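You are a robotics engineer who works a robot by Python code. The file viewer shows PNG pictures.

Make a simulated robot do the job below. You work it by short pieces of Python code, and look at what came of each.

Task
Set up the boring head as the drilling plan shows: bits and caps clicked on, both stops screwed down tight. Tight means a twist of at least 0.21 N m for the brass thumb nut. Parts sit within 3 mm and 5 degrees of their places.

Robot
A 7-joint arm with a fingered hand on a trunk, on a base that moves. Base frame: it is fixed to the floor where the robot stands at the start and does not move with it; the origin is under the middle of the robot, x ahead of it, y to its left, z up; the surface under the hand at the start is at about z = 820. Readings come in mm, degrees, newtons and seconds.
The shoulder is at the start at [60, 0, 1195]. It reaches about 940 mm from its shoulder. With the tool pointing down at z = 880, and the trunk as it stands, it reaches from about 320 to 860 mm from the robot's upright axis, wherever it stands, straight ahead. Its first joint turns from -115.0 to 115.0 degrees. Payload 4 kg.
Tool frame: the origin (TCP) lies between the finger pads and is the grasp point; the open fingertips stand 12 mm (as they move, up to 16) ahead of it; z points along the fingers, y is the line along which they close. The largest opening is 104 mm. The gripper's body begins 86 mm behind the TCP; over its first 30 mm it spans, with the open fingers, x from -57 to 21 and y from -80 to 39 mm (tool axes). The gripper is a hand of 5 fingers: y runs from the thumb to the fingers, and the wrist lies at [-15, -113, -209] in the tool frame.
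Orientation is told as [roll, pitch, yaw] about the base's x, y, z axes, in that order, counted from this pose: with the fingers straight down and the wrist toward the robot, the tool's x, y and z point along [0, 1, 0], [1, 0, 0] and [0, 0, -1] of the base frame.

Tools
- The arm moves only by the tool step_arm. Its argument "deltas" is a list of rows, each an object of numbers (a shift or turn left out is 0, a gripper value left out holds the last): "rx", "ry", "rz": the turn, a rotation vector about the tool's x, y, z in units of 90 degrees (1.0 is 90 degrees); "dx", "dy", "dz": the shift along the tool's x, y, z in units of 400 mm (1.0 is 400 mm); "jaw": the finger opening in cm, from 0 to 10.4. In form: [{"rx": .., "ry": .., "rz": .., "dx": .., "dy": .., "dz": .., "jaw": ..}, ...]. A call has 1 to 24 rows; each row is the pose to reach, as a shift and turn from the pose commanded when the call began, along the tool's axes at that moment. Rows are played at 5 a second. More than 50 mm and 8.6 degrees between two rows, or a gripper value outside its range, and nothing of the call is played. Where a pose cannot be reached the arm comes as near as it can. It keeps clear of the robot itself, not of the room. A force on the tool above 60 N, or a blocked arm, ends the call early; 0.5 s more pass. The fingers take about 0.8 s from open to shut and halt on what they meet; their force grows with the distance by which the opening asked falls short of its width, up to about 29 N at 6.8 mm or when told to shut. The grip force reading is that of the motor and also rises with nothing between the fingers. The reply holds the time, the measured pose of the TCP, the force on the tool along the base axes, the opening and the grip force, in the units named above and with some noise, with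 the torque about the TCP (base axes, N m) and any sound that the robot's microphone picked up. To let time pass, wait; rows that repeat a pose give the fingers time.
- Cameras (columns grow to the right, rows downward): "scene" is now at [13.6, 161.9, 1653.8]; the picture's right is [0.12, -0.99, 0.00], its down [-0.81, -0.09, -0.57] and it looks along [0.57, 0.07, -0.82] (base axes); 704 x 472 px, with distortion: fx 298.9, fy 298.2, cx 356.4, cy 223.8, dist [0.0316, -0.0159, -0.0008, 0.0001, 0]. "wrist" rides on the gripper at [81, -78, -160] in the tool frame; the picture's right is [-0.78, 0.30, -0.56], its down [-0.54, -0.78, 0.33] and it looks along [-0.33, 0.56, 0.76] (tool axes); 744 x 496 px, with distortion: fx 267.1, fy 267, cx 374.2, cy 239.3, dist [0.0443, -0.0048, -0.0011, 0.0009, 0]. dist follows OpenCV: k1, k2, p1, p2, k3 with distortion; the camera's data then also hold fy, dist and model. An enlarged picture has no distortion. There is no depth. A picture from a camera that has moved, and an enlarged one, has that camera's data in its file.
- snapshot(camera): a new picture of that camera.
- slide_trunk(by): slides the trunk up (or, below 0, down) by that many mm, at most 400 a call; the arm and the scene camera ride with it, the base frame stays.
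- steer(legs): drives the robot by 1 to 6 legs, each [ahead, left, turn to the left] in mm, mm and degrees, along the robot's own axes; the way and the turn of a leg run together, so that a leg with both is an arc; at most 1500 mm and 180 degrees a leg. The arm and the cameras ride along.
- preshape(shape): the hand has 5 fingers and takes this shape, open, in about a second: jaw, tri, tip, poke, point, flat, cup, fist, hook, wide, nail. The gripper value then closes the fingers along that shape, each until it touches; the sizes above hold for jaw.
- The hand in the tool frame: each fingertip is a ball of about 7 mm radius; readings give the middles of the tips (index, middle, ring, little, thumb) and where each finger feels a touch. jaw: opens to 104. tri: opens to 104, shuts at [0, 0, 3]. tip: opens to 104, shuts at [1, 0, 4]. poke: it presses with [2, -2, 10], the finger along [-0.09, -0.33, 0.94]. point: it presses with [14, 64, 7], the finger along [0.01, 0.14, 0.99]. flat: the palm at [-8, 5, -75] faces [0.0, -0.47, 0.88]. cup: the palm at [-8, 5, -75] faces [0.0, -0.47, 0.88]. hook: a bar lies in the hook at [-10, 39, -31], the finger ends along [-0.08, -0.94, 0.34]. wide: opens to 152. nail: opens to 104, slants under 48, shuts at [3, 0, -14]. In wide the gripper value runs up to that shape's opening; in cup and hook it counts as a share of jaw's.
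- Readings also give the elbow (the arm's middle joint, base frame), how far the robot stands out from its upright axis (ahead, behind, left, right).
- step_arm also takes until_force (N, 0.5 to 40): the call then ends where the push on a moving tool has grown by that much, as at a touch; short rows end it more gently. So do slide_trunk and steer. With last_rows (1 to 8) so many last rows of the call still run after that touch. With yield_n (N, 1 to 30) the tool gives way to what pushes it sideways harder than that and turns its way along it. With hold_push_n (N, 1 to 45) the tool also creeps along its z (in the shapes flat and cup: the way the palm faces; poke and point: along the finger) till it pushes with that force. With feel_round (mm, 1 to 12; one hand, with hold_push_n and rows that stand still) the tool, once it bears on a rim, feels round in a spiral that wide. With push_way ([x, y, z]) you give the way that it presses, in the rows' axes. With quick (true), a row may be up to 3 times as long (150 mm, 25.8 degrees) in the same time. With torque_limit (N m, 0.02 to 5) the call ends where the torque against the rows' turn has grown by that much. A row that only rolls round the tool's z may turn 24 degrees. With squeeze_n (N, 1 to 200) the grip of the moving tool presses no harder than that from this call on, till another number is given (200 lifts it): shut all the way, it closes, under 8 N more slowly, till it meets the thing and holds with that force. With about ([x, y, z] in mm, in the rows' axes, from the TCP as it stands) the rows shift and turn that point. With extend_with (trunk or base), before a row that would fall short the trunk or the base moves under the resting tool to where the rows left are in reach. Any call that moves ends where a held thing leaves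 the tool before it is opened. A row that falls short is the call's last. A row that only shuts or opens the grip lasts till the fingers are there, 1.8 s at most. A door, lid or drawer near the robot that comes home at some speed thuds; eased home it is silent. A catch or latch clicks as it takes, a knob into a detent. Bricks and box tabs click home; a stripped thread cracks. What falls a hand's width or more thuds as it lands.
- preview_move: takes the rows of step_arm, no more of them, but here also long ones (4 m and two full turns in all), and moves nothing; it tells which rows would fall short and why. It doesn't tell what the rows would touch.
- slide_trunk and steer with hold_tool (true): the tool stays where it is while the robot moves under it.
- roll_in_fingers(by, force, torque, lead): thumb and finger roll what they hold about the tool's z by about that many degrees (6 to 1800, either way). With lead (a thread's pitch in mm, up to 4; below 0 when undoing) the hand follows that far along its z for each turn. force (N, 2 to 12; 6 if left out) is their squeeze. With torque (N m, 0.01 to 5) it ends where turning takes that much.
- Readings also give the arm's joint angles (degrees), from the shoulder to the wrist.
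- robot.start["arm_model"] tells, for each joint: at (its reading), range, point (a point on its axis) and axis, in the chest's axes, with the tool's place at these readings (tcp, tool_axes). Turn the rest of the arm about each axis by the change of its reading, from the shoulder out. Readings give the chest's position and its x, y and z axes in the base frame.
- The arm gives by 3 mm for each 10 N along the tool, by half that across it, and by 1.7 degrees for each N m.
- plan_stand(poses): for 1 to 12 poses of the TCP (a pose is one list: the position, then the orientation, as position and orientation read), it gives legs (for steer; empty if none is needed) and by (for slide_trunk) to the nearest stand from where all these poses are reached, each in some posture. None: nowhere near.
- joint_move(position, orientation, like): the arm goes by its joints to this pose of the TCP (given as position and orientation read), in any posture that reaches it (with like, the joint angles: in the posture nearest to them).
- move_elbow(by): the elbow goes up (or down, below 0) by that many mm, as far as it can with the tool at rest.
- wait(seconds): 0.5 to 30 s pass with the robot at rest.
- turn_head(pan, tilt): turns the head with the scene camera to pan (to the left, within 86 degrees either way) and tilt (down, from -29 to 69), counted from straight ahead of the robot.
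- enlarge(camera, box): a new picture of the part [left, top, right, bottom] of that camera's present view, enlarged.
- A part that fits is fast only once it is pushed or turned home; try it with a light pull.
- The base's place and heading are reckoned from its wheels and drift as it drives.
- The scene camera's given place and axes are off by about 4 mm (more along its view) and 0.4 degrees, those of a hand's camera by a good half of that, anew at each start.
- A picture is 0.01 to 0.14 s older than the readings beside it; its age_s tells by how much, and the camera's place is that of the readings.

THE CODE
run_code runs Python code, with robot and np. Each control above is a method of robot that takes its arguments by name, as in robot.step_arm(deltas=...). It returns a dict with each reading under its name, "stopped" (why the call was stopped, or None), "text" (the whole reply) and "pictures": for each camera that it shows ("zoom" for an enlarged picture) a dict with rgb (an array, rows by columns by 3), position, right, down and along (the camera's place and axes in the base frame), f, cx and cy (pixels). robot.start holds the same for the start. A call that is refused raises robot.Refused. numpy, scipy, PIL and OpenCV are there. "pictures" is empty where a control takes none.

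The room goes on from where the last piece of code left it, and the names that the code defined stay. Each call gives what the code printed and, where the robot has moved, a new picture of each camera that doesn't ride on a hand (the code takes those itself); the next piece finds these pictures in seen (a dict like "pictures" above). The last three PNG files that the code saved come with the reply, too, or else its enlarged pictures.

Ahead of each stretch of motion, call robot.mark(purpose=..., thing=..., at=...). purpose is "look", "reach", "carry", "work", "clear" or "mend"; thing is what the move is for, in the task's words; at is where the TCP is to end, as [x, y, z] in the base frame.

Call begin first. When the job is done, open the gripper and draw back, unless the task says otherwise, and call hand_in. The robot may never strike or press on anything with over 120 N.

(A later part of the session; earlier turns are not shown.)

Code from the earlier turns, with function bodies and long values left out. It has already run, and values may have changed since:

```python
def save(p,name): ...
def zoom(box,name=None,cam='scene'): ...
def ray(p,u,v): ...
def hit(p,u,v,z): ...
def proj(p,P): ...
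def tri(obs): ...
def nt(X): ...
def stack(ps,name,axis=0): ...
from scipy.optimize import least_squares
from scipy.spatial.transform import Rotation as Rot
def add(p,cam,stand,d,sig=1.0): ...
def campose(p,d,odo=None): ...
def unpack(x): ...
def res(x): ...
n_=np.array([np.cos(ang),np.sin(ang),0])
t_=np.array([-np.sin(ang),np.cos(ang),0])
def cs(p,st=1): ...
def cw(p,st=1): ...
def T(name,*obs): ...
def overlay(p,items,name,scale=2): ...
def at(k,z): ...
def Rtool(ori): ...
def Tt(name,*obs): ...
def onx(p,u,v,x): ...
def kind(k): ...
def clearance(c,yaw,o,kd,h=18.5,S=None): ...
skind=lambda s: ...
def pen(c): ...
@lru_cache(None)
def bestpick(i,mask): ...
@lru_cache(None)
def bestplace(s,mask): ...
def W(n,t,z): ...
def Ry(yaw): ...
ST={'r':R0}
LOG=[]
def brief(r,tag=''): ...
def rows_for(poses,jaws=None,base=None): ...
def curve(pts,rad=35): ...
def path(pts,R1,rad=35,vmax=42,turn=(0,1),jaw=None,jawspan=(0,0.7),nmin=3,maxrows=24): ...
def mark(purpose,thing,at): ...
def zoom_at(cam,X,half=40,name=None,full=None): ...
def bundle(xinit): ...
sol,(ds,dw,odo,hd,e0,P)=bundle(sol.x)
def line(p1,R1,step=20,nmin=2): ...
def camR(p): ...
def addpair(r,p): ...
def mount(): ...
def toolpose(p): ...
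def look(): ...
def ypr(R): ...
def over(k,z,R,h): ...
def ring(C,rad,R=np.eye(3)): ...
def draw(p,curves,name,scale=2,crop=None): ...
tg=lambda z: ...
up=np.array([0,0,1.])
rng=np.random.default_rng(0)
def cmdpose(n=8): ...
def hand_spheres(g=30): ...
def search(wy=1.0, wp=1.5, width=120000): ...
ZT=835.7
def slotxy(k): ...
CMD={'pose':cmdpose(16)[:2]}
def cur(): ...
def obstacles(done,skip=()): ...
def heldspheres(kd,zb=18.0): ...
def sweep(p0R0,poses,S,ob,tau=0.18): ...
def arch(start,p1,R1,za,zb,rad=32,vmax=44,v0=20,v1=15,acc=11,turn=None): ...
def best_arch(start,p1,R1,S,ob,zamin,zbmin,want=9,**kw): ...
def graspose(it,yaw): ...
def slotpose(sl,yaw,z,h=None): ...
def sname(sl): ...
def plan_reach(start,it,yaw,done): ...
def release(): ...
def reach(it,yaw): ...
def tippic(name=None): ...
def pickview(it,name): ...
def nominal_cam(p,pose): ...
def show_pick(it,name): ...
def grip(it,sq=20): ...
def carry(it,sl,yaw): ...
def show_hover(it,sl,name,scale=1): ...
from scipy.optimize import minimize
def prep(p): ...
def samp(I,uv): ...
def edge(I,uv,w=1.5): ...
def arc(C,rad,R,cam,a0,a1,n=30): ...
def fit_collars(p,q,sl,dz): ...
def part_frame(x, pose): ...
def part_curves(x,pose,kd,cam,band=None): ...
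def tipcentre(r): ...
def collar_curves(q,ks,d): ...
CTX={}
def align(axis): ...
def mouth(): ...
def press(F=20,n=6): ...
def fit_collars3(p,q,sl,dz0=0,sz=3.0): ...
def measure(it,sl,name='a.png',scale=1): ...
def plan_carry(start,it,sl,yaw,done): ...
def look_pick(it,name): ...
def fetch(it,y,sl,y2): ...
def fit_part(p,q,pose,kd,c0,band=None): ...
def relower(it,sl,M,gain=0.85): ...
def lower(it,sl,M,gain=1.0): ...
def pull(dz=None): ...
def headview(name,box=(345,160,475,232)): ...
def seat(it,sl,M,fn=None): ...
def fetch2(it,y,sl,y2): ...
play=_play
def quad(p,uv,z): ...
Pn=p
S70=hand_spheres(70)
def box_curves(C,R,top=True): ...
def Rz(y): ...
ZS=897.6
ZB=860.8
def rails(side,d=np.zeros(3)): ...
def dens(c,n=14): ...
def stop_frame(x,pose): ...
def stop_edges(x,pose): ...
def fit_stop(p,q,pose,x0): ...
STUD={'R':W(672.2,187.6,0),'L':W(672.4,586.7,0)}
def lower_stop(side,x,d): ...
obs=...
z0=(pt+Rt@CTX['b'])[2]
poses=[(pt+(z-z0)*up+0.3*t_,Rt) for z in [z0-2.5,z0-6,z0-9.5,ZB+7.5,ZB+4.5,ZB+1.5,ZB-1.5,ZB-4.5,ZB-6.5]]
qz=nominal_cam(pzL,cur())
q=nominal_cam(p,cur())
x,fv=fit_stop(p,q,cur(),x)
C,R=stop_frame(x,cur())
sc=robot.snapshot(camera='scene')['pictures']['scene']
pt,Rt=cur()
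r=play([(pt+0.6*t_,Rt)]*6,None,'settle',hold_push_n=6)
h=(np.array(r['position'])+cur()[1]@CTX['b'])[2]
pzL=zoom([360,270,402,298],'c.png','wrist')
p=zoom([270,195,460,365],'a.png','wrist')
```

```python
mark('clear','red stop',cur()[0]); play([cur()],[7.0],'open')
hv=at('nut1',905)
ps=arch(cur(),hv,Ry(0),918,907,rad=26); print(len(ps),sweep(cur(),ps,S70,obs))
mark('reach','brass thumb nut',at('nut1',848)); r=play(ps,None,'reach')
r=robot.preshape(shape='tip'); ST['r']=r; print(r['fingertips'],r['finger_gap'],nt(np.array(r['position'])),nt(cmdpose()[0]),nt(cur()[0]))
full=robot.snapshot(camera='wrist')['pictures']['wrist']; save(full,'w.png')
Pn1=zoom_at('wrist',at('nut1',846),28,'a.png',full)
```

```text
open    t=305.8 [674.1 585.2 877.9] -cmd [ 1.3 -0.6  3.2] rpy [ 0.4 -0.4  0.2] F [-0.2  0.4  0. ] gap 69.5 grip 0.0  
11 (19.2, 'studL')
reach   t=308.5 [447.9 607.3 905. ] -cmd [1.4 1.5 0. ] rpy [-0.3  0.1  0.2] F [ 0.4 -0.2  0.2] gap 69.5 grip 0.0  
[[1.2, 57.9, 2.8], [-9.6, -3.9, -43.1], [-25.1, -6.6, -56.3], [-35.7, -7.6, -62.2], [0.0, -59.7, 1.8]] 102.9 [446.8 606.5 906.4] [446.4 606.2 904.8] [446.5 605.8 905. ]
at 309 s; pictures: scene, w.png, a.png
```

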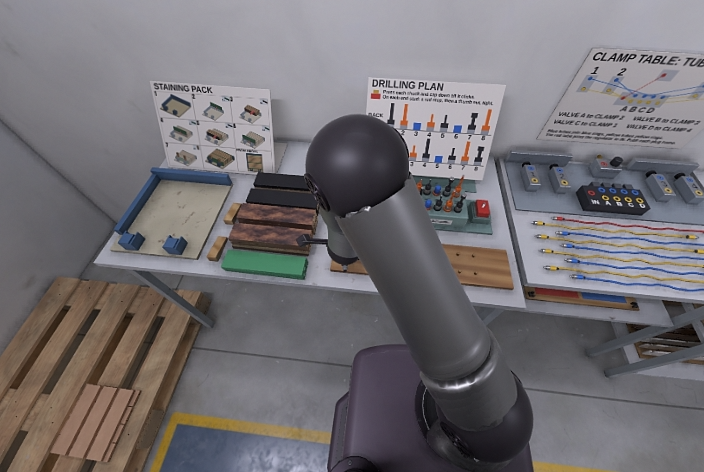

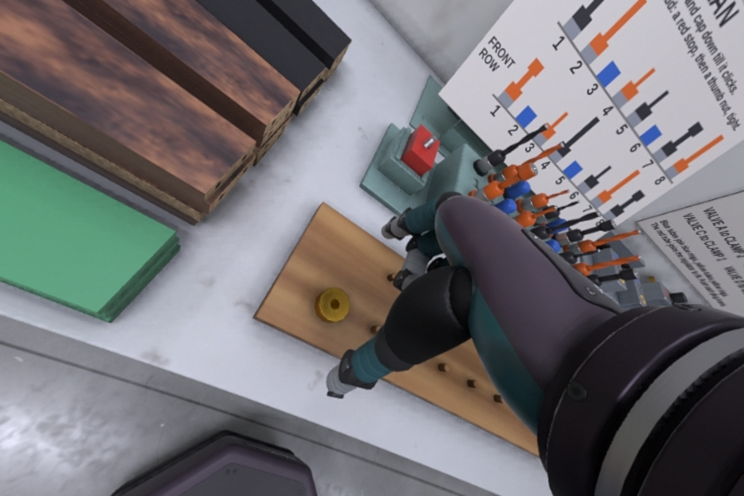

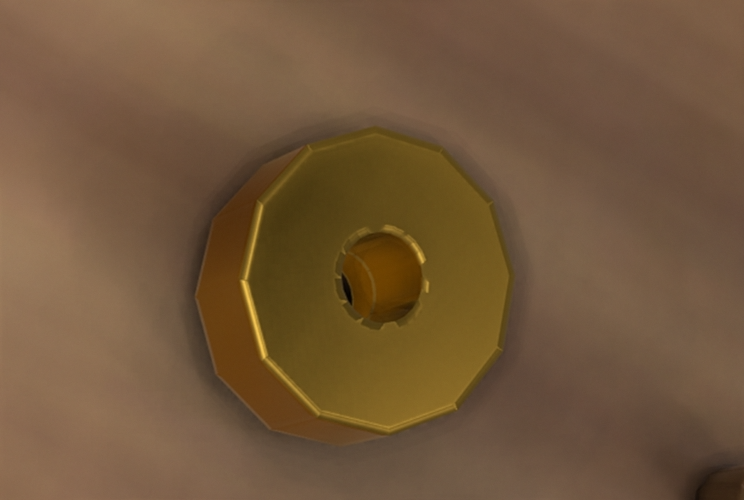

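```python
q=nominal_cam(Pn1,cur()); print(nt(toolpose(Pn1)[0]))
def polyfit(q,uv,z):
    X=np.array([hit(q,u,v,z) for u,v in uv]); Q=np.stack([X@n_,X@t_],1)
    s=least_squares(lambda x:np.linalg.norm(Q-x[:2],axis=1)-x[2],[*Q.mean(0),15]).x
    a=np.degrees(np.arctan2(Q[:,1]-s[1],Q[:,0]-s[0])); ph=np.degrees(np.angle(np.mean(np.exp(12j*np.radians(a)))))/12
    print('centre',s[:2],'R',s[2],'vertex at',ph,'flat normal at',(ph+15+15)%30-15); return s,ph
top=[(375,126),(444,149),(494,203),(514,277),(502,350),(457,408),(388,434),(316,417),(263,360),(243,279),(258,202),(308,144)]
polyfit(q,top,851); print(nt(hit(q,382,277,851)), nt(P['nut1']))
for z in (841,840,839,838): print(z,[nt(hit(q,u,v,z))[:2] for u,v in [(196,297),(216,373)]],[nt(hit(q,u,v,851))[:2] for u,v in [(243,279),(263,360)]])
for z in (841,839,836): print(z,proj(q,ring(hit(q,382,277,851)*[1,1,0]+[0,0,z],4.4)).max(0))
polyfit(cs(Pn),[(108,190),(134,180),(163,180),(188,191),(203,211),(204,236),(191,260),(167,276),(136,279),(109,268),(93,247),(93,218)],851)
polyfit(cs(Pn),[(528,146),(557,152),(579,169),(588,194),(582,222),(563,241),(535,250),(505,243),(483,224),(475,198),(481,172),(501,153)],851);
```

```text
[445.5 606.8 905.8]
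centre [444.94 606.04] R 14.751494102361384 vertex at -2.960487558668394 flat normal at 12.039512441331606
[444.9 606.1 851. ] [446.5 605.8 850.9]
841 [array([437.8, 619.4]), array([432.3, 614.4])] [array([438.3, 619. ]), array([432.5, 613.9])]
840 [array([438.1, 619.1]), array([432.5, 614.1])] [array([438.3, 619. ]), array([432.5, 613.9])]
839 [array([438.4, 618.8]), array([432.8, 613.8])] [array([438.3, 619. ]), array([432.5, 613.9])]
838 [array([438.8, 618.5]), array([433.1, 613.4])] [array([438.3, 619. ]), array([432.5, 613.9])]
841 [377.5  336.85]
839 [368.85 339.51]
836 [356.08 343.43]
centre [446.24 605.73] R 14.833166811675968 vertex at -5.18124771349128 flat normal at 9.818752286508719
centre [466.23 507.86] R 15.00914396054281 vertex at 7.413289821629545 flat normal at -7.586710178370453
at 309 s; pictures: none, as the robot has not moved
```

```python
for l in LOG[-9:]: print(l[0],l[1]['joint angles'])
RN=Ry(11); HN=13.6
gN=W(445.9,605.9,ZT+HN)-RN@np.array([0.5,-0.3,0])
poses=line(gN,RN,14); jaws=[8.0,6.0,4.2]+[4.2]*(len(poses)-3)
mark('reach','brass thumb nut',gN); r=play(poses,jaws,'reach'); print(r['fingertips'],r['joint angles'])
def nut_curves(C,R,ph=15):
    a=np.radians(ph+30*np.arange(13)); poly=lambda z:C+R[:,2]*z+14.8*(np.outer(np.cos(a),R[:,0])+np.outer(np.sin(a),R[:,1]))
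    return [poly(15.3),poly(3.6),ring(C+R[:,2]*15.3,4.4,R)]
p=zoom([310,235,420,335],None,'wrist'); q=nominal_cam(p,cur()); draw(q,[(c,(0,255,0)) for c in nut_curves(W(445.9,605.9,ZT),Rz(11))],'a.png',1); print(nt(toolpose(p)[0]))
```

```text
open [16.1, 62.5, -7.9, 79.1, 83.2, 16.8, -93.6]
reach [-44.5, 56.4, -10.9, 105.3, 54.8, -17.6, -16.4]
grip [-44.5, 56.4, -10.9, 105.3, 54.8, -17.6, -16.4]
carry [-47.9, 65.7, -41.8, 80.2, 64.2, 16.8, -20.0]
lower [-44.3, 65.9, -35.7, 80.2, 65.9, 12.1, -25.0]
lower [-42.8, 67.1, -33.1, 79.5, 66.2, 10.1, -26.2]
settle [-42.3, 67.5, -32.4, 79.0, 66.3, 9.5, -26.4]
open [-42.6, 67.5, -32.8, 79.2, 66.1, 9.7, -26.1]
reach [-48.8, 43.9, -10.4, 119.4, 57.3, -20.3, -17.4]
reach   t=311.1 [445.6 605.6 850.7] -cmd [-0.7  0.1  1.4] rpy [ 0.1  0.3 11. ] F [ 0.3 -0.1 -0.1] gap 40.0 grip 0.1  
[[-0.3, 27.5, 4.1], [-9.2, -4.0, -47.2], [-25.3, -6.8, -55.8], [-36.8, -7.7, -61.8], [0.4, -29.2, 3.4]] [-35.2, 53.0, 0.8, 118.0, 31.5, -29.3, -8.4]
[445.5 605.2 849.8]
at 311 s; pictures: scene, a.png
```

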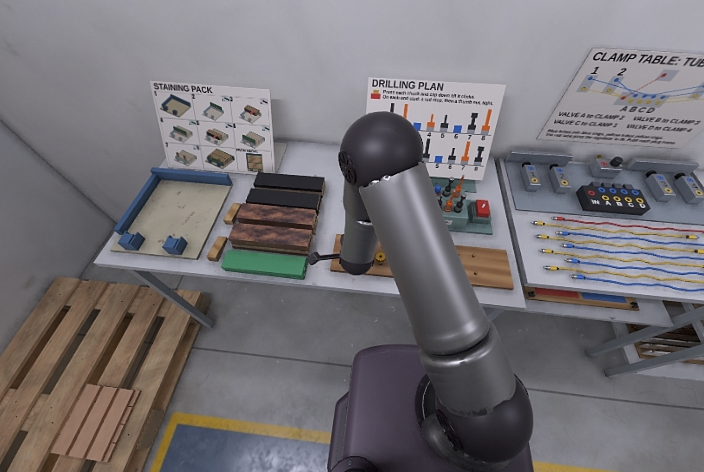

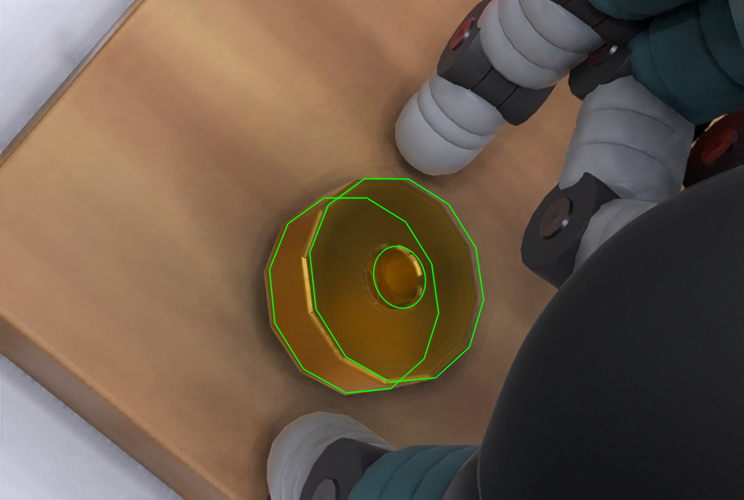

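```python
r=play([cur()],[1.5],'grip',squeeze_n=12); print(r['fingertips'],[l for l in r['text'].split('\n') if l.startswith('touch')])
def nut_frame(x,pose):
    pt,Rt=pose; Rb=Rt@np.array([[0,1,0],[1,0,0],[0,0,-1.]]).T@Rot.from_euler('xyz',[x[3],x[4],x[5]],degrees=True).as_matrix()
    return pt+Rt@np.array([x[0],x[1],3.7])-Rb[:,2]*(HN-3.7+x[2]),Rb
def nut_edges(x,pose):
    C,R=nut_frame(x,pose); t,b,h=nut_curves(C,R); dt,db=dens(t,6),dens(b,6)
    return [dt[i] for i in (11,0,1,2,3,4,7,8,9,10)]+[db[i] for i in (1,2,3,4)]+[h[::2]]
def fit_nut(p,q,pose,x0,n=8):
    I=prep(p); f=lambda x:-sum((edge(I,proj(q,c),1.5)**0.7).sum() for c in nut_edges(x,pose))+0.5*np.sum(((x[2:5]-[0.6,0,0])/[0.5,3,3])**2)
    ss=sorted((minimize(f,np.array(x0)+rng.normal(0,[.4,.4,.2,1.5,1.5,2]),method='Powell',options=dict(xtol=0.02,ftol=1e-4)) for i in range(n)),key=lambda s:s.fun); return ss[0].x,ss[0].fun
if 20<r['finger_gap']<33:
    RT=Ry(-25); e=STUD['L']+[0,0,ZS+5.5+HN+0.6]-RT@np.array([0.5,-0.3,0])-0.4*n_
    ps=arch(cur(),e,RT,885,e[2]+4,rad=28); print(len(ps),sweep(cur(),ps,hand_spheres(28),obs))
    mark('carry','brass thumb nut to the left end stud',e-8*up); r=play(ps,None,'carry'); print(r['fingertips'],r['joint angles'])
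    p=zoom([300,230,425,345],None,'wrist'); q=nominal_cam(p,cur())
    x,fv=fit_nut(p,q,cur(),[0.6,-0.3,0.6,0,0,0]); print(x,fv,nt(toolpose(p)[0]))
    C,R=nut_frame(x,cur()); print('hub bottom - stud',nt(C-STUD['L']))
    draw(q,[(c,(255,255,0)) for c in box_curves(STUD['L']+[0,0,ZB],Rz(0))[1:]]+[(c,(0,255,0)) for c in nut_edges(x,cur())],'a.png',2)
```

```text
grip    t=312.5 [445.7 605.7 850.9] -cmd [-0.6  0.3  1.6] rpy [ 0.1  0.3 11. ] F [ 0.1 -0.   0. ] gap 25.0 grip 11.6  
[[1.8, 17.4, 4.2], [-8.8, -2.8, -54.0], [-24.0, -6.7, -61.6], [-35.2, -6.3, -66.6], [1.6, -20.0, 3.2]] ['touch: [[-0.1, 13.0, 4.2], -, -, -, [0.9, -15.5, 3.0]]']
11 (-0.5, 'n')
carry   t=315.4 [672.1 586.6 916.4] -cmd [-0.   0.5 -0.9] rpy [ -0.1  -0.2 -25.1] F [-0.6  0.4 -0.5] gap 24.5 grip 11.9  
[[1.8, 17.4, 4.2], [-8.8, -2.5, -59.0], [-25.1, -5.8, -65.1], [-36.5, -6.0, -71.3], [1.6, -20.0, 3.2]] [-60.6, 81.2, -66.2, 74.4, 57.9, 34.9, 26.1]
[ 1.49 -0.87  0.73 -1.61 -0.7  -1.46] -64.28258707360189 [673.1 586.3 916. ]
hub bottom - stud [ -0.5   0.8 903. ]
at 315 s; pictures: scene, a.png
```

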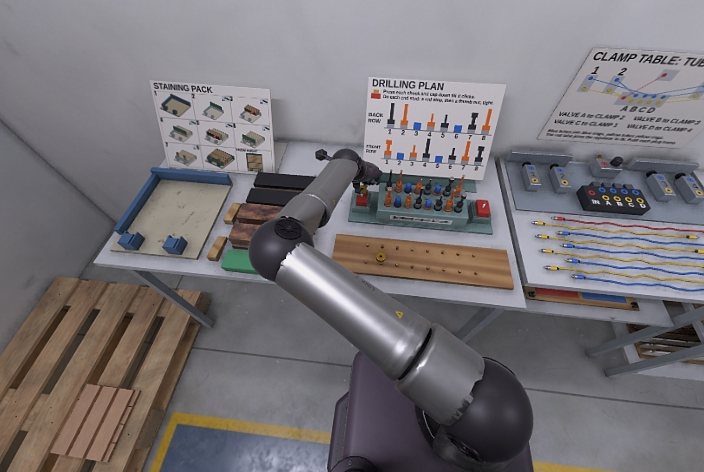

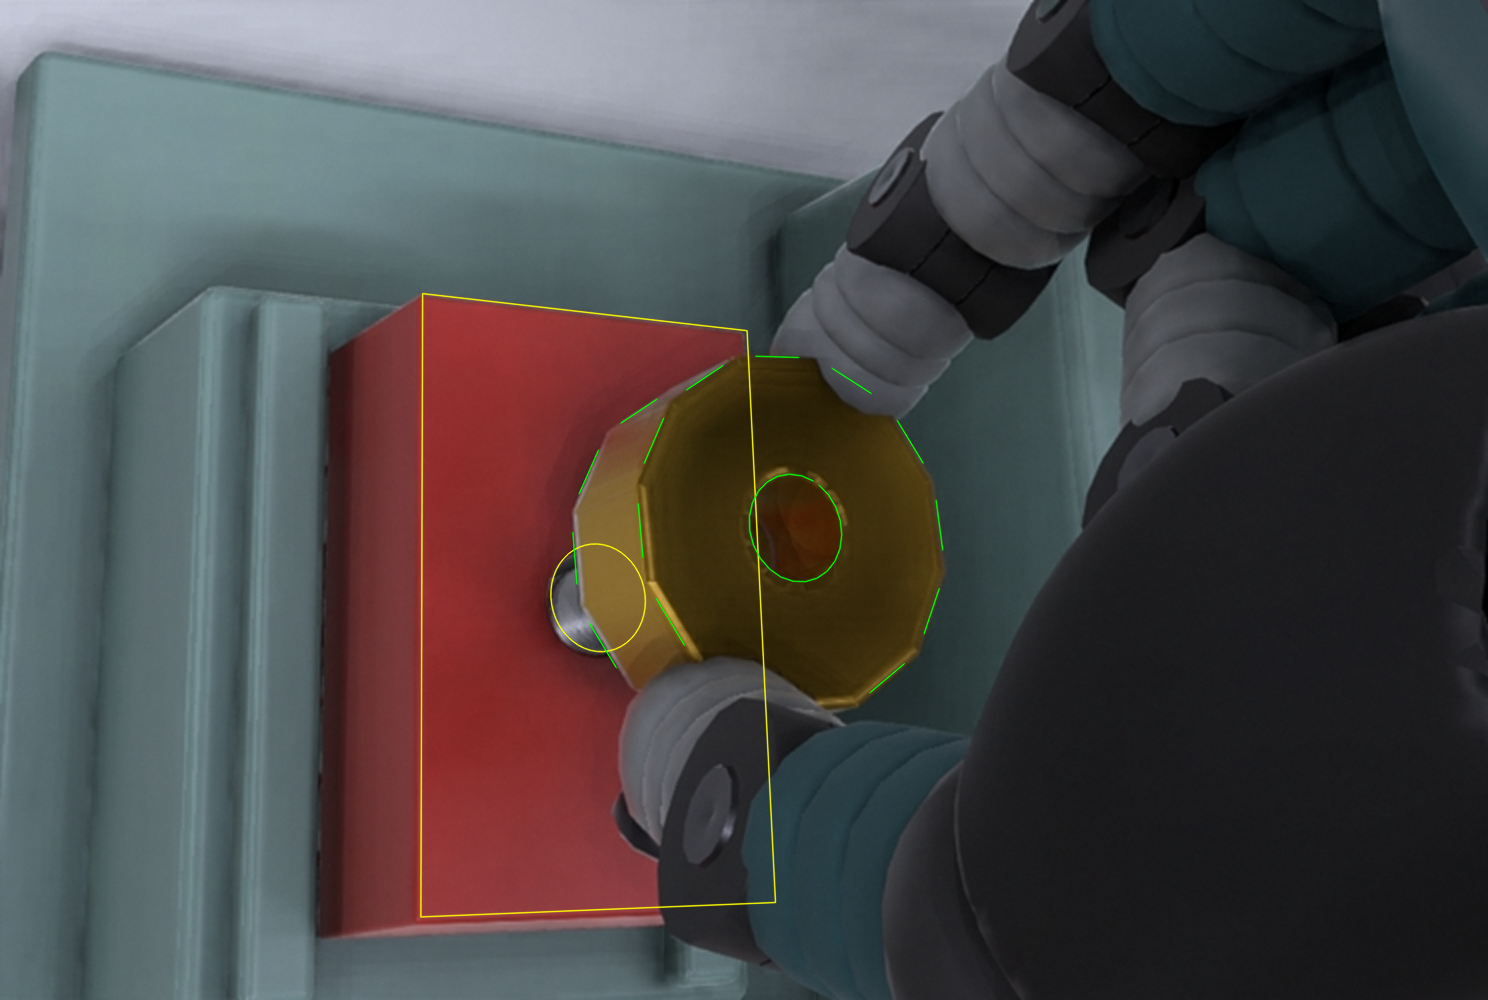

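```python
def lower_nut(side,x,d,gain=0.6):
    pt,Rt=cur(); C,R=nut_frame(x,(pt,Rt)); Q=align(R[:,2]).as_rotvec()*gain; b=Rt.T@(C-pt); tgt=STUD[side]+d*[1,1,0]
    def pose(f,z):
        Rn=Rot.from_rotvec(Q*f).as_matrix()@Rt; B=C*(1-f)+tgt*f; B[2]=z; return B-Rn@b,Rn
    poses=[pose(0.7,C[2]-0.8),pose(1,C[2]-2)]+[pose(1,z) for z in ZS+np.arange(1.5,-15,-1.6)]
    CTX.update(b=b); mark('carry','brass thumb nut onto the end stud',pose(1,ZS-5)[0])
    r=play(poses,None,'lower',until_force=3); h=(np.array(r['position'])+cur()[1]@b)[2]; print('   hub bottom at %.1f (stud top %.1f)'%(h,ZS)); return h
h=lower_nut('L',x,-0.3*n_)
p=zoom([300,230,425,345],None,'wrist'); q=nominal_cam(p,cur()); x2,fv=fit_nut(p,q,cur(),x,4); print(x2,fv,nt(toolpose(p)[0])); C,R=nut_frame(x2,cur()); print('hub bottom - stud',nt(C-STUD['L']))
draw(q,[(c,(255,255,0)) for c in box_curves(STUD['L']+[0,0,ZB],Rz(0))[1:]],'a.png',1)
zoom([347,182,377,206],'b.png');
```

```text
lower   t=318.5 [671.9 585.9 902.6] -cmd [-0.1  0.9  0.2] rpy [  0.8   0.5 -24.9] F [-1.2  0.5  0.9] gap 24.5 grip 11.7 ["stopped in row 13: the force on the tool changed by as much as was asked; the commanded pose now lies on the row's line, as far along as the tool got"] 
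   hub bottom at 888.3 (stud top 897.6)
[ 1.74 -1.37  0.58 -1.73 -1.34  0.31] -66.79039971773412 [670.9 585.7 901. ]
hub bottom - stud [ -0.7   0.4 888.3]
at 318 s; pictures: scene, a.png, b.png
```

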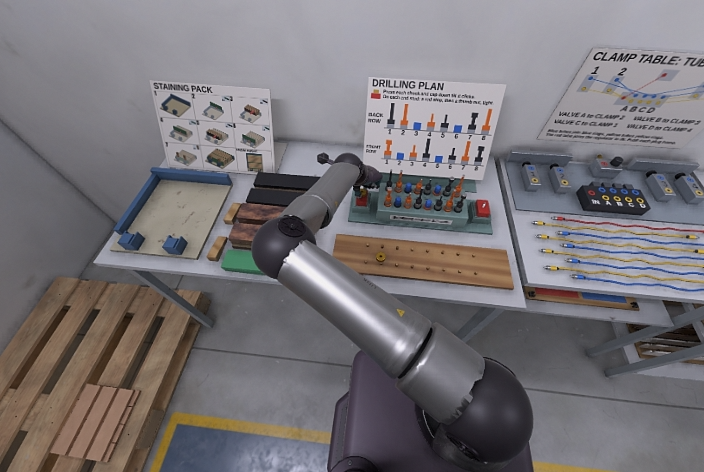

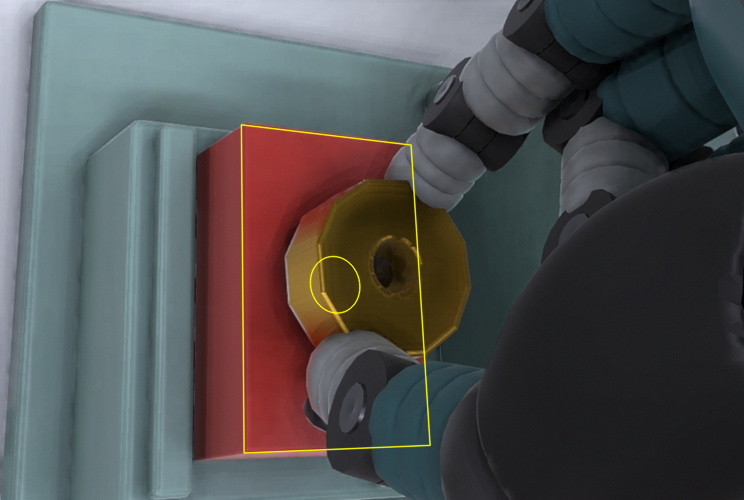

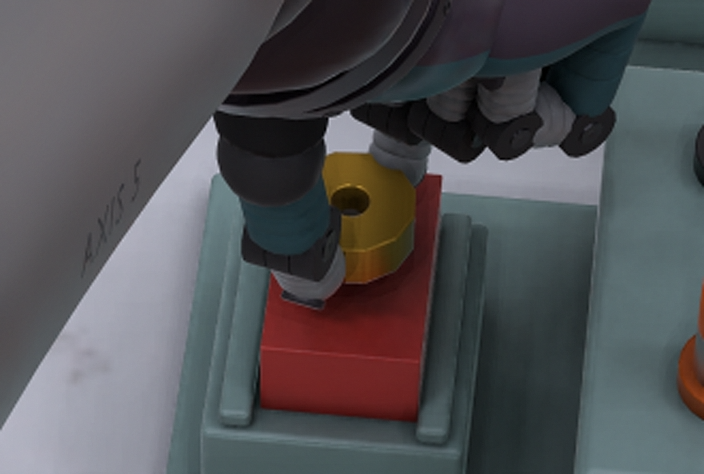

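```python
def roll(**kw):
    r=robot.roll_in_fingers(**kw); ST['r']=r; CMD['pose']=cmdpose()[:2]; LOG.append(('roll',{k:v for k,v in r.items() if k!='pictures'},cur())); brief(r,'roll'); print('   cmd',nt(cur()[0]),ypr(cur()[1]),[r['fingertips'][i] for i in (0,4)]); return r
def nutview(side,name,z=882):
    p=zoom([347,182,377,206] if side=='L' else [467,192,497,216]); q=cs(p); return p
def nut_top(side,p,cam='s'):
    """height and heading of the nut on its stud, from the outline of its top face"""
    q=cs(p) if cam=='s' else p; I=prep(p); best=[]
    for z in np.arange(893,908,0.2):
        for ph in np.arange(0,30,1.5):
            t,b,h=nut_curves(STUD[side]+(0.5*n_+0.4*t_ if cam=='s' else 0)+[0,0,z-15.3],Rz(ph))
            best.append((sum((edge(I,proj(q,c),2.0)**0.7).sum() for c in dens(t,5)+[h[::2]]),z,ph))
    s,z,ph=max(best); return z,ph,s,q
pA=nutview('L',None); zA=nut_top('L',pA); print(zA[:3])
mark('work','screw down the brass thumb nut',cur()[0]-6*up)
r=roll(by=540,force=6,torque=0.28,lead=1.25)
pB=nutview('L',None); zB=nut_top('L',pB); print(zB[:3])
ims=[draw(z[3],[(c,(0,255,0)) for c in nut_curves(STUD['L']+0.5*n_+0.4*t_+[0,0,z[0]-15.3],Rz(z[1]))[::2]],None,1)[:,150:600] for z in (zA,zB)]
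stack(ims,'b.png',1); zoom([300,230,425,345],'a.png','wrist');
```

```text
(np.float64(902.8000000000022), np.float64(1.5), np.float64(42.145802834877884))
roll t=344.8 ntz [671.9 584.3 901.2] rpy 0.7 0.5 -24.9 F [-0.1  0.2 -0.5] Tq [-0.02 -0.02 -0.02] gap 32.0 grip 0.0 ['fingers rolled: 538.0', 'strokes: 13']
   cmd [672.2 585.5 900.3] [  1.03   0.37 -24.99] [[6.0, 21.1, 3.5], [-5.3, -23.1, 3.3]]
(np.float64(900.4000000000017), np.float64(6.0), np.float64(37.51086802020231))
at 345 s; pictures: scene, b.png, a.png
```

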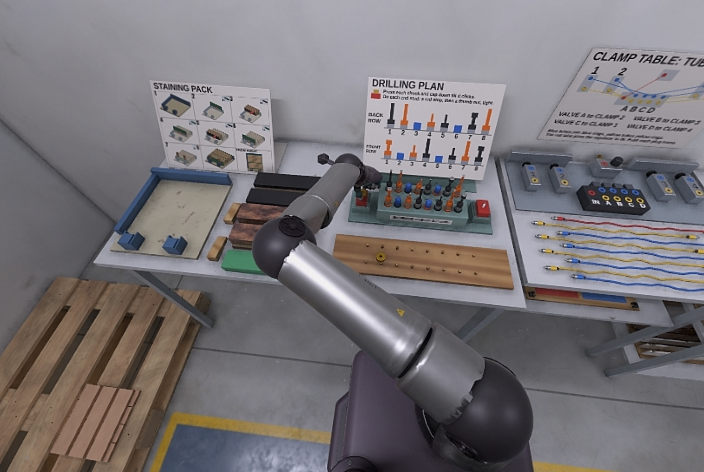

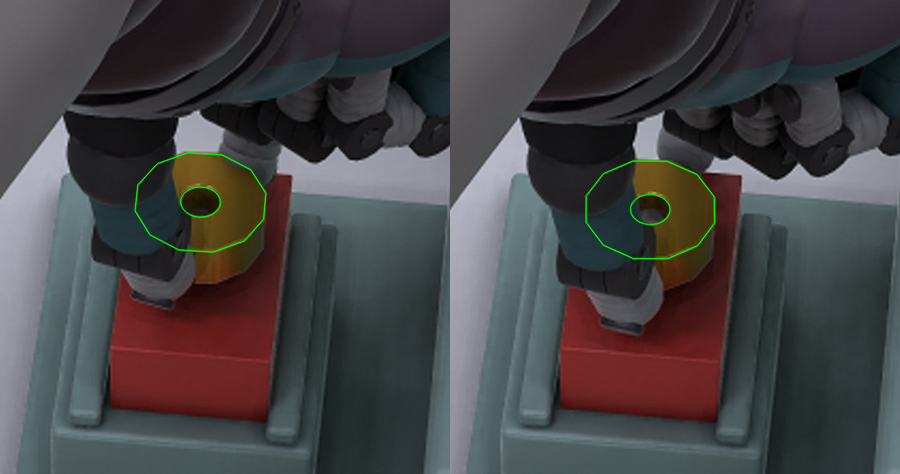

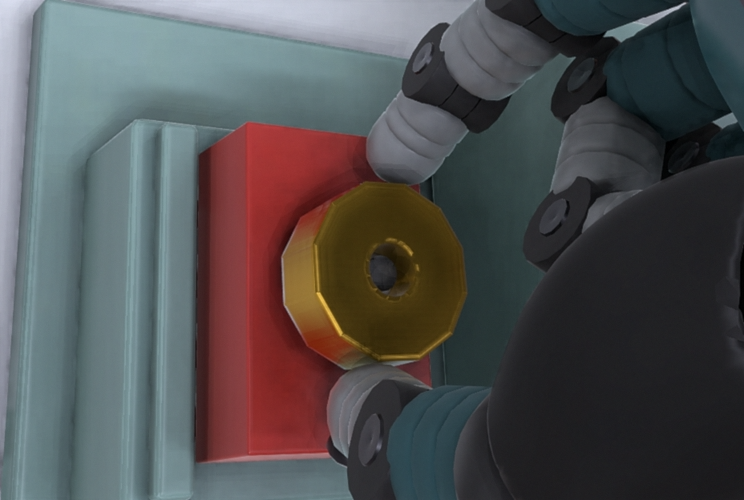

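```python
r=roll(by=1200,force=6,torque=0.30,lead=1.25); print(r['text'])
pC=nutview('L',None); zC=nut_top('L',pC); print(zC[:3])
ims=[draw(z[3],[(c,(0,255,0)) for c in nut_curves(STUD['L']+0.5*n_+0.4*t_+[0,0,z[0]-15.3],Rz(z[1]))[::2]],None,1)[:,150:600] for z in (zB,zC)]
stack(ims,'b.png',1); zoom([300,230,425,345],'a.png','wrist');
```

```text
roll t=417.4 ntz [666.7 591.5 893.5] rpy -0.5 0.4 -74.9 F [ 0.8 -1.2 -0.1] Tq [ 0.01  0.   -0.03] gap 29.5 grip 0.1 ['mean force: [-1.81, -0.02, 0.1]', 'touch: [[-0.6, 18.4, 3.0], -, -, -, [-1.8, -10.1, 1.9]]', 'fingers rolled: 883.0', 'strokes: 21']
   cmd [665.4 591.3 893.6] [ -0.44   0.51 -74.85] [[0.0, 22.9, 2.8], [-2.9, -16.6, 2.3]]
time: 417.4
position: [850.3, 267.1, 893.5]
orientation: [-0.5, 0.4, -99.0]
force: [0.3, -1.4, -0.1]
mean force: [-1.81, -0.02, 0.1]
torque: [0.01, 0.0, -0.03]
finger_gap: 29.5
grip_force: 0.1
shape: tip
fingertips: [[0.0, 22.9, 2.8], [-7.8, -1.3, -58.7], [-25.3, -4.0, -65.6], [-36.5, -4.3, -71.0], [-2.9, -16.6, 2.3]]
touch: [[-0.6, 18.4, 3.0], -, -, -, [-1.8, -10.1, 1.9]]
joint angles: [-50.3, 88.8, -65.1, 44.0, 32.6, 73.9, 94.8]
elbow: [525.4, 465.8, 1200.4]
trunk travel left (down, up): [-774.0, 216.0]
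robot x, y, heading: [156.8, 336.6, -24.5]
stands out: [694.0, 276.0, 390.0, 276.0]
chest position: [160.2, 338.3, 1193.9]
chest axes: [[0.9107, -0.413, -0.002], [0.413, 0.9107, -0.0019], [0.0026, 0.0009, 1.0]]
head pan, tilt: [6.6, 55.0]
fingers rolled: 883.0
strokes: 21
(np.float64(897.600000000001), np.float64(6.0), np.float64(35.35233449190265))
at 417 s; pictures: scene, b.png, a.png
```

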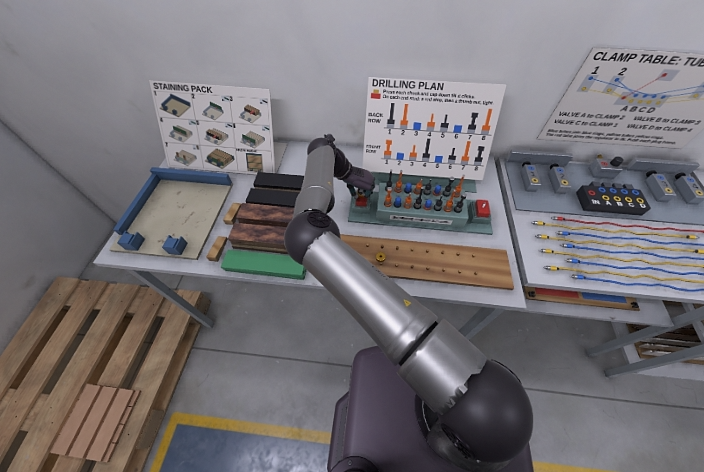

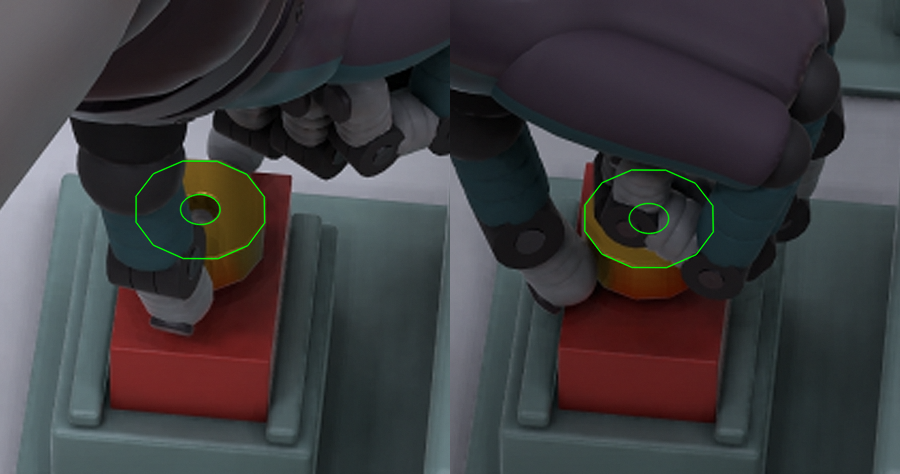

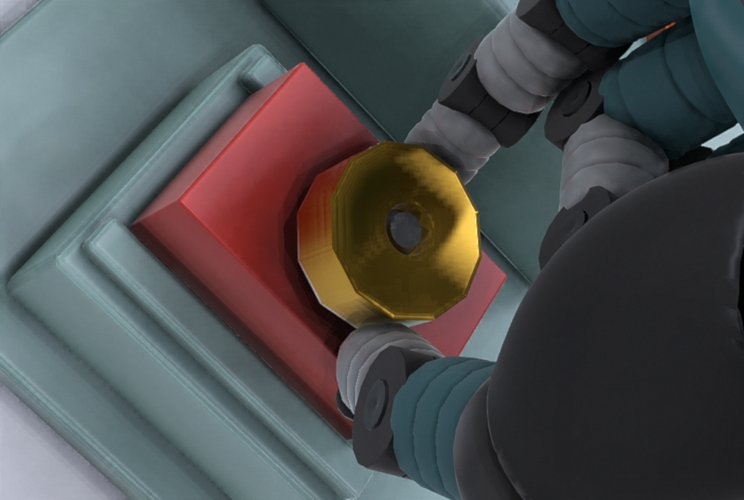

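```python
print({k:v for k,v in r.items() if k not in('pictures','text')})
p=zoom([300,215,435,335],None,'wrist'); q=nominal_cam(p,cur()); print(nt(toolpose(p)[0]),ypr(toolpose(p)[1]))
def fit_nut_world(p,q,x0):
    I=prep(p)
    def cur_(x): 
        t,b,h=nut_curves(W(x[0],x[1],x[2]-15.3),Rz(x[3])); return dens(t,6)+[h[::2]]
    f=lambda x:-sum((edge(I,proj(q,c),1.5)**0.7).sum() for c in cur_(x))+0.5*((x[2]-x0[2])/0.4)**2
    G=sorted((f([x0[0]+a,x0[1]+b,x0[2],ph]),a,b,ph) for a in np.arange(-3,3.1,0.75) for b in np.arange(-3,3.1,0.75) for ph in np.arange(0,30,5))
    s=min((minimize(f,[x0[0]+g[1],x0[1]+g[2],x0[2],g[3]],method='Powell',options=dict(xtol=0.02,ftol=1e-4)) for g in G[:4]),key=lambda s:s.fun)
    return s.x,s.fun,cur_(s.x)
xw,fv,cv=fit_nut_world(p,q,[672.4,586.7,897.4]); print(xw,fv, 'in tool',cur()[1].T@(W(*xw[:3])-cur()[0]))
draw(q,[(c,(0,255,0)) for c in cv]+[(c,(255,255,0)) for c in box_curves(W(xw[0],xw[1],ZB),Rz(0))[1:2]],'a.png',2);
```

```text
{'stopped': None, 'time': 417.4, 'position': [850.3, 267.1, 893.5], 'orientation': [-0.5, 0.4, -99.0], 'force': [0.3, -1.4, -0.1], 'mean force': [-1.81, -0.02, 0.1], 'torque': [0.01, 0.0, -0.03], 'finger_gap': 29.5, 'grip_force': 0.1, 'shape': 'tip', 'fingertips': [[0.0, 22.9, 2.8], [-7.8, -1.3, -58.7], [-25.3, -4.0, -65.6], [-36.5, -4.3, -71.0], [-2.9, -16.6, 2.3]], 'touch': [[-0.6, 18.4, 3.0], None, None, None, [-1.8, -10.1, 1.9]], 'joint angles': [-50.3, 88.8, -65.1, 44.0, 32.6, 73.9, 94.8], 'elbow': [525.4, 465.8, 1200.4], 'trunk travel left (down, up)': [-774.0, 216.0], 'robot x, y, heading': [156.8, 336.6, -24.5], 'stands out': [694.0, 276.0, 390.0, 276.0], 'chest position': [160.2, 338.3, 1193.9], 'chest axes': [[0.9107, -0.413, -0.002], [0.413, 0.9107, -0.0019], [0.0026, 0.0009, 1.0]], 'head pan, tilt':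 [6.6, 55.0], 'fingers rolled': 883.0, 'strokes': 21}
[667.  589.7 893.7] [ -0.43   0.19 -74.81]
[669.97 588.51 897.51  11.26] -58.18869058441376 in tool [ 3.61  3.85 -4.  ]
at 417 s; pictures: a.png
```

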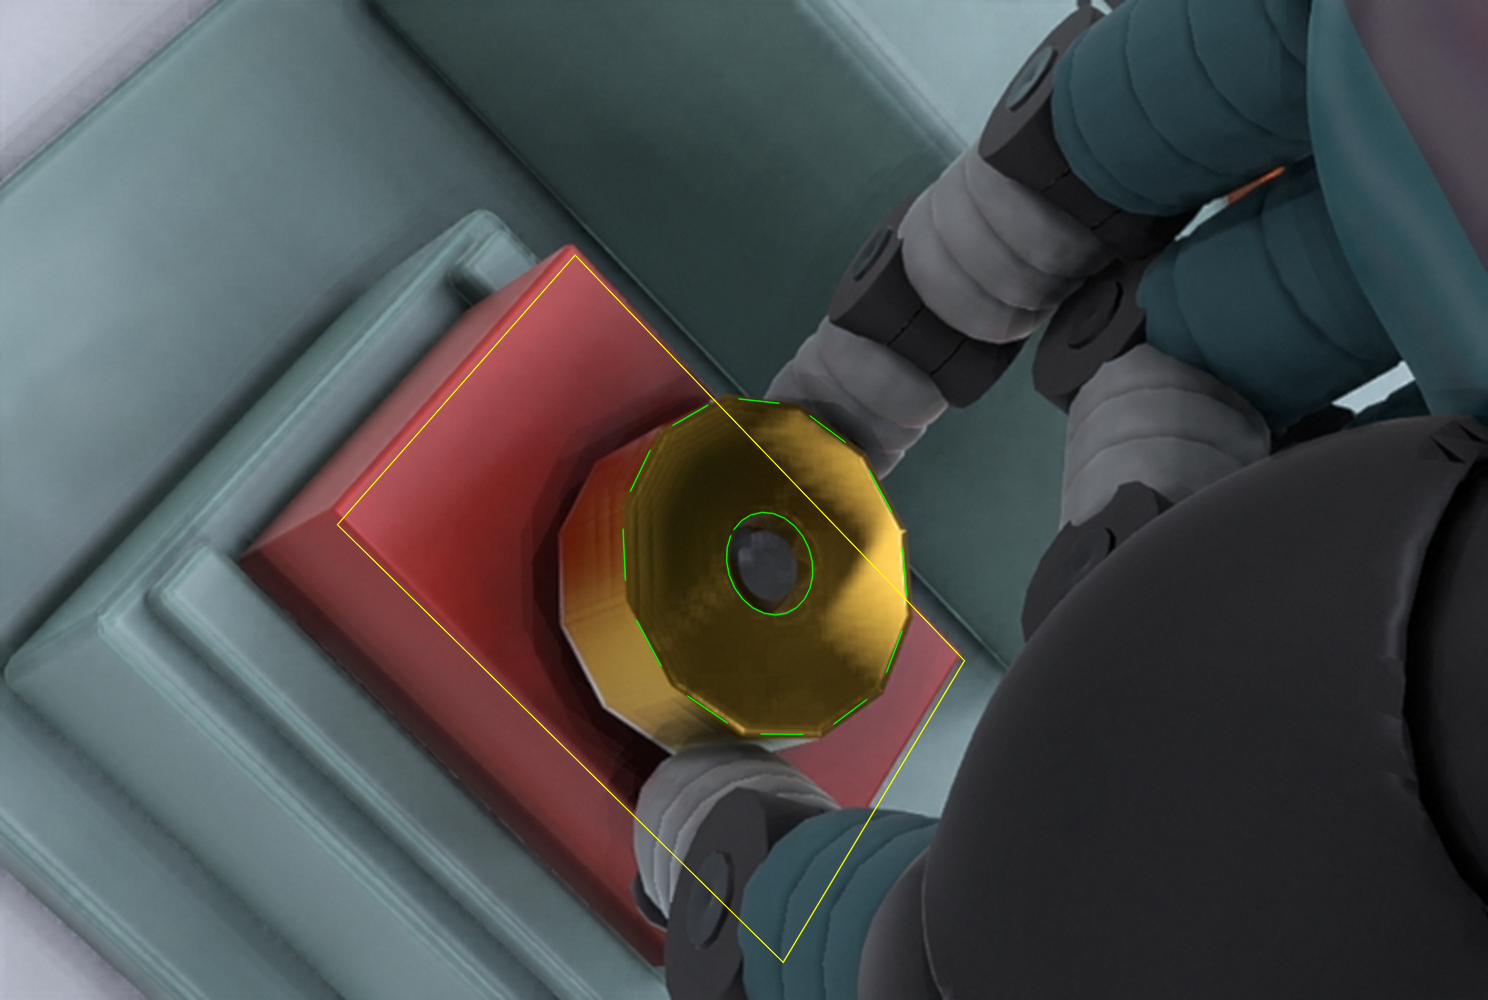

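```python
ZN=895.3
def turn_poses(start,p1,R1,N):
    p0,Ra=start; rv=Rot.from_matrix(Ra.T@R1).as_rotvec(); u=np.arange(1,N+1)/N; s=0.45*u+0.55*(3*u*u-2*u**3); g=np.minimum(1,u*2.5)
    return [(p0+(p1-p0)*b,Ra@Rot.from_rotvec(rv*a).as_matrix()) for a,b in zip(s,g)]
RT=Ry(-18.7); e=W(672.0,586.9,ZN)-RT@np.array([0.6,-0.6,0])
ps=turn_poses(cur(),e,RT,10); print(robot.preview_move(deltas=rows_for(ps))['text'][:60])
mark('reach','brass thumb nut, new grip to tighten it',e); r=play([cur()]+ps,[4.4]*11,'regrip'); print(r['fingertips'],r['joint angles'])
p=zoom([300,215,435,335],None,'wrist'); q=nominal_cam(p,cur()); print(nt(toolpose(p)[0]))
xw,fv,cv=fit_nut_world(p,q,[672.4,586.7,897.4]); print(xw,fv,'in tool',cur()[1].T@(W(*xw[:3])-cur()[0]))
draw(q,[(c,(0,255,0)) for c in cv],'a.png',1); zoom([347,182,377,206],'b.png');
```

```text
every row is in reach
fingertips at the last pose, as now be
regrip  t=420.5 [673.1 585.5 895.1] -cmd [ 0.7 -0.7 -0.2] rpy [  0.1   0.1 -18.8] F [-0.2  0.  -0.5] gap 45.5 grip 0.1  
[[0.4, 29.0, 3.5], [-7.5, -3.2, -47.4], [-25.0, -6.7, -55.6], [-36.5, -8.0, -61.9], [0.2, -29.5, 2.2]] [-51.2, 71.1, -44.1, 75.6, 29.2, 20.3, 34.5]
[671.8 585.3 893.9]
[671.85 587.65 897.17  12.38] -54.7329119043522 in tool [ 1.26 -0.98 -1.87]
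at 421 s; pictures: scene, a.png, b.png
```

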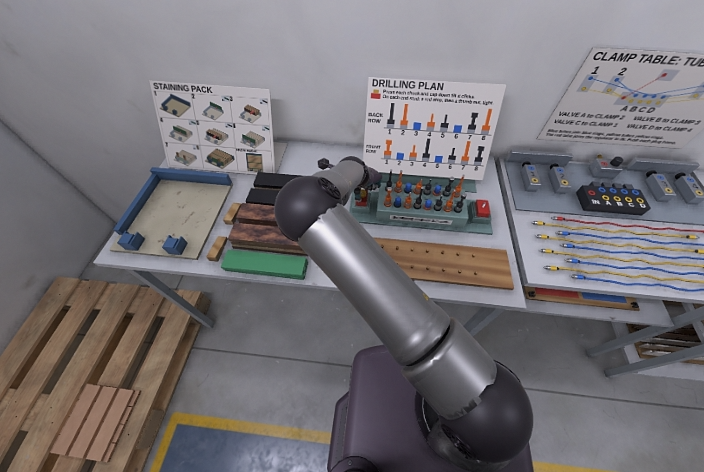

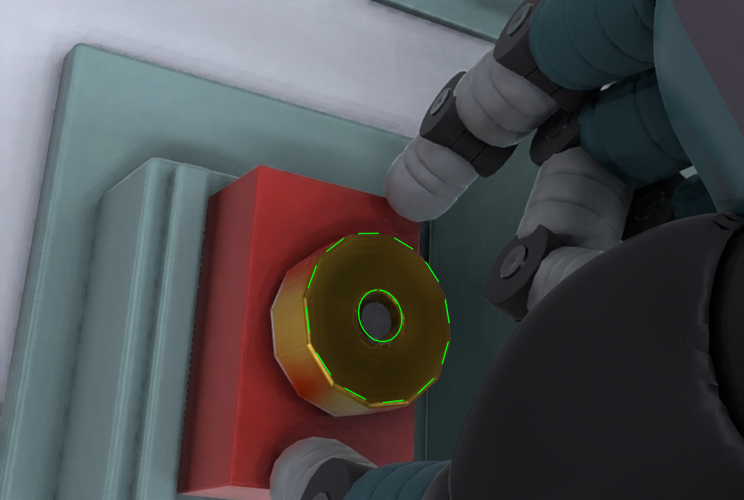

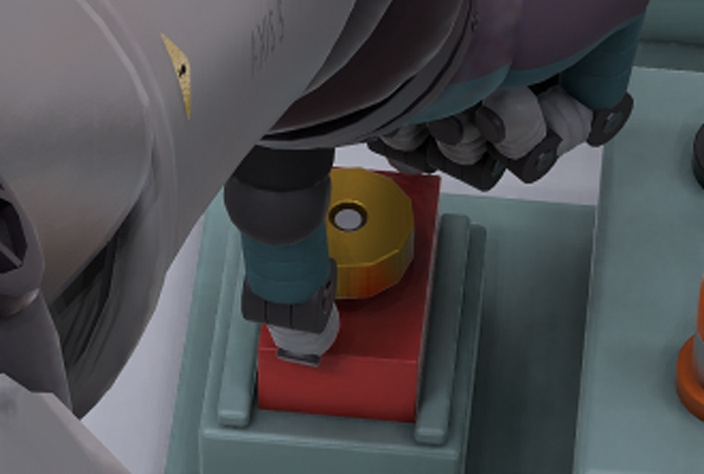

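```python
def tighten(deg,lim,step=2.0,about=(1.2,-0.9,0)):
    p0,Ra=cur(); c=p0+Ra@np.array(about); N=int(round(deg/step))
    poses=[]
    for i in range(1,N+1):
        Q=Rot.from_euler('z',-step*i,degrees=True).as_matrix(); poses.append((c+Q@(p0-c)-up*1.25*step*i/360,Q@Ra))
    r=play(poses,None,'tighten',torque_limit=lim); print('   torque',r['torque'],'cmd yaw %.1f'%ypr(cur()[1])[2],[r['fingertips'][i] for i in (0,4)],[l for l in r['text'].split('\n') if l.startswith(('touch','mean'))]); return r
def nutcheck(side,name='a.png'):
    p=zoom([300,215,435,335],None,'wrist'); R_=Rtool(ST['r']['orientation']); q=nominal_cam(p,(np.array(ST['r']['position']),R_))
    c=nt(STUD[side]); xw,fv,cv=fit_nut_world(p,q,[c[0],c[1],897.4]); print('   nut',xw,'flats at %.1f'%(xw[3]%30),round(fv)); draw(q,[(c,(0,255,0)) for c in cv],name,1); return xw
mark('work','tighten the brass thumb nut',cur()[0])
r=play([cur()],[1.5],'grip',squeeze_n=200); print(r['torque'],[r['fingertips'][i] for i in (0,4)])
r=tighten(36,0.28); nutcheck('L');
```

```text
grip    t=421.9 [672.8 586.  894.2] -cmd [ 0.4 -0.2 -1.1] rpy [ -0.    0.3 -18.9] F [-1.7  0.5 -0.2] gap 24.1 grip 28.9  
[0.03, 0.06, 0.03] [[0.1, 16.2, 2.4], [1.2, -19.3, 2.6]]
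tighten t=425.8 [672.  585.1 894.8] -cmd [-0.  -0.9 -0.5] rpy [ -0.2   0.1 -41.3] F [-2.2 -0.3  0.3] gap 22.7 grip 29.5 ['stopped in row 13: the torque grew by the amount asked; the commanded pose is now the measured one'] 
   torque [0.06, 0.01, 0.32] cmd yaw -41.7 [[0.9, 16.6, 3.6], [-1.4, -19.8, 3.4]] ['touch: [[0.3, 11.6, 3.8], -, -, -, [0.1, -15.7, 3.1]]']
   nut [671.93 587.17 897.42   3.72] flats at 3.7 -51
at 426 s; pictures: scene, a.png
```

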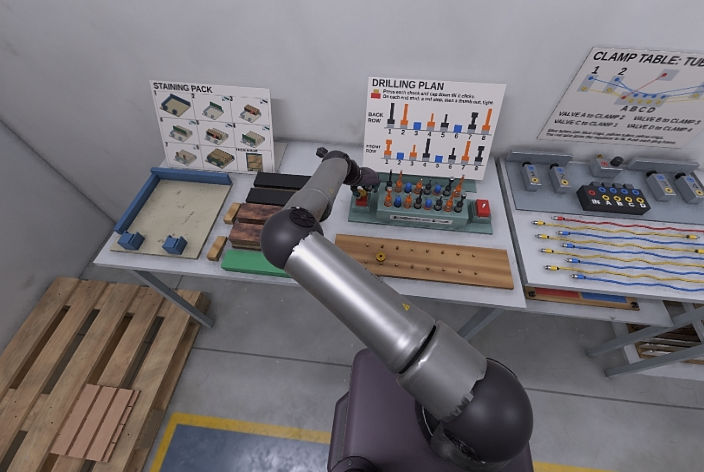

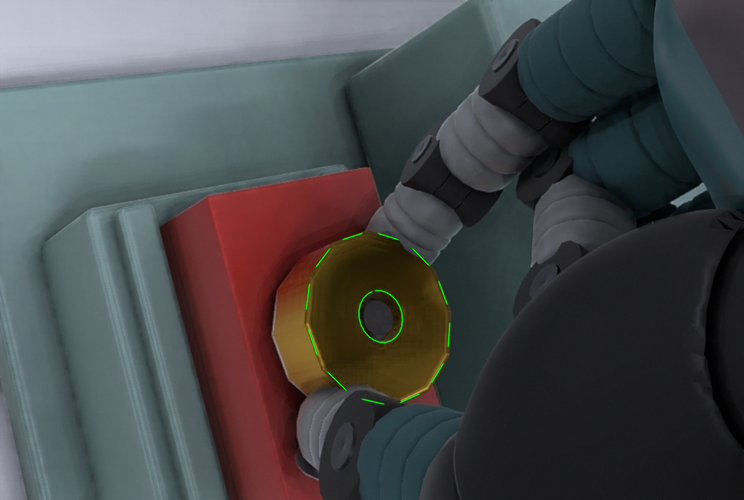

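```python
mark('clear','brass thumb nut',cur()[0]); r=play([cur()],[4.2],'open'); print(r['torque']); nutcheck('L','c.png')
RN=Ry(-37.6); gN=W(466.4,507.9,ZT+HN-0.5)-RN@np.array([1.0,-0.6,0])
S42=hand_spheres(42); S42[:,1]+=1; S42=np.concatenate([S42[:24],S42[48:]]); S42[:24,0]-=np.linspace(0,7,24)
ob2=[o for o in obs if o[3]!='n' and o[0]!='studL']
ps,c,za,zb=best_arch(cur(),gN,RN,S42,ob2,918,872,want=14); print(len(ps),c,za,zb)
mark('reach','second brass thumb nut',gN); r=play(ps,None,'reach'); print(r['fingertips'],r['joint angles'])
p=zoom([310,235,420,335],None,'wrist'); q=nominal_cam(p,cur()); xw,fv,cv=fit_nut_world(p,q,[466.4,507.9,851]); print(xw,fv,'in tool',cur()[1].T@(W(*xw[:3])-cur()[0]),nt(toolpose(p)[0]))
draw(q,[(c,(0,255,0)) for c in cv],'a.png',1);
```

```text
open    t=427.2 [672.4 585.3 894.8] -cmd [ 0.4 -0.7 -0.5] rpy [ -0.2   0.1 -41.8] F [-0.7  0.1  0.1] gap 42.5 grip 0.0  
[0.02, 0.02, 0.01]
   nut [671.94 587.06 897.51   5.95] flats at 6.0 -52
12 (7.7, 'p') 918 882
reach   t=430.0 [465.7 506.9 849.5] -cmd [-0.5  0.2  0.7] rpy [  0.    0.  -37.8] F [-0.2  0.5 -0.1] gap 42.5 grip 0.0  
[[0.1, 27.6, 3.7], [-9.0, -3.8, -47.0], [-25.6, -7.2, -54.5], [-35.4, -8.0, -61.8], [0.4, -29.2, 3.1]] [-71.4, 67.9, -44.3, 114.2, 36.6, 5.7, 52.6]
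[465.98 509.06 850.95  -0.15] -53.80099971383158 in tool [ 1.67 -1.64 -2.15] [465.5 505.7 847.5]
at 430 s; pictures: scene, c.png, a.png
```

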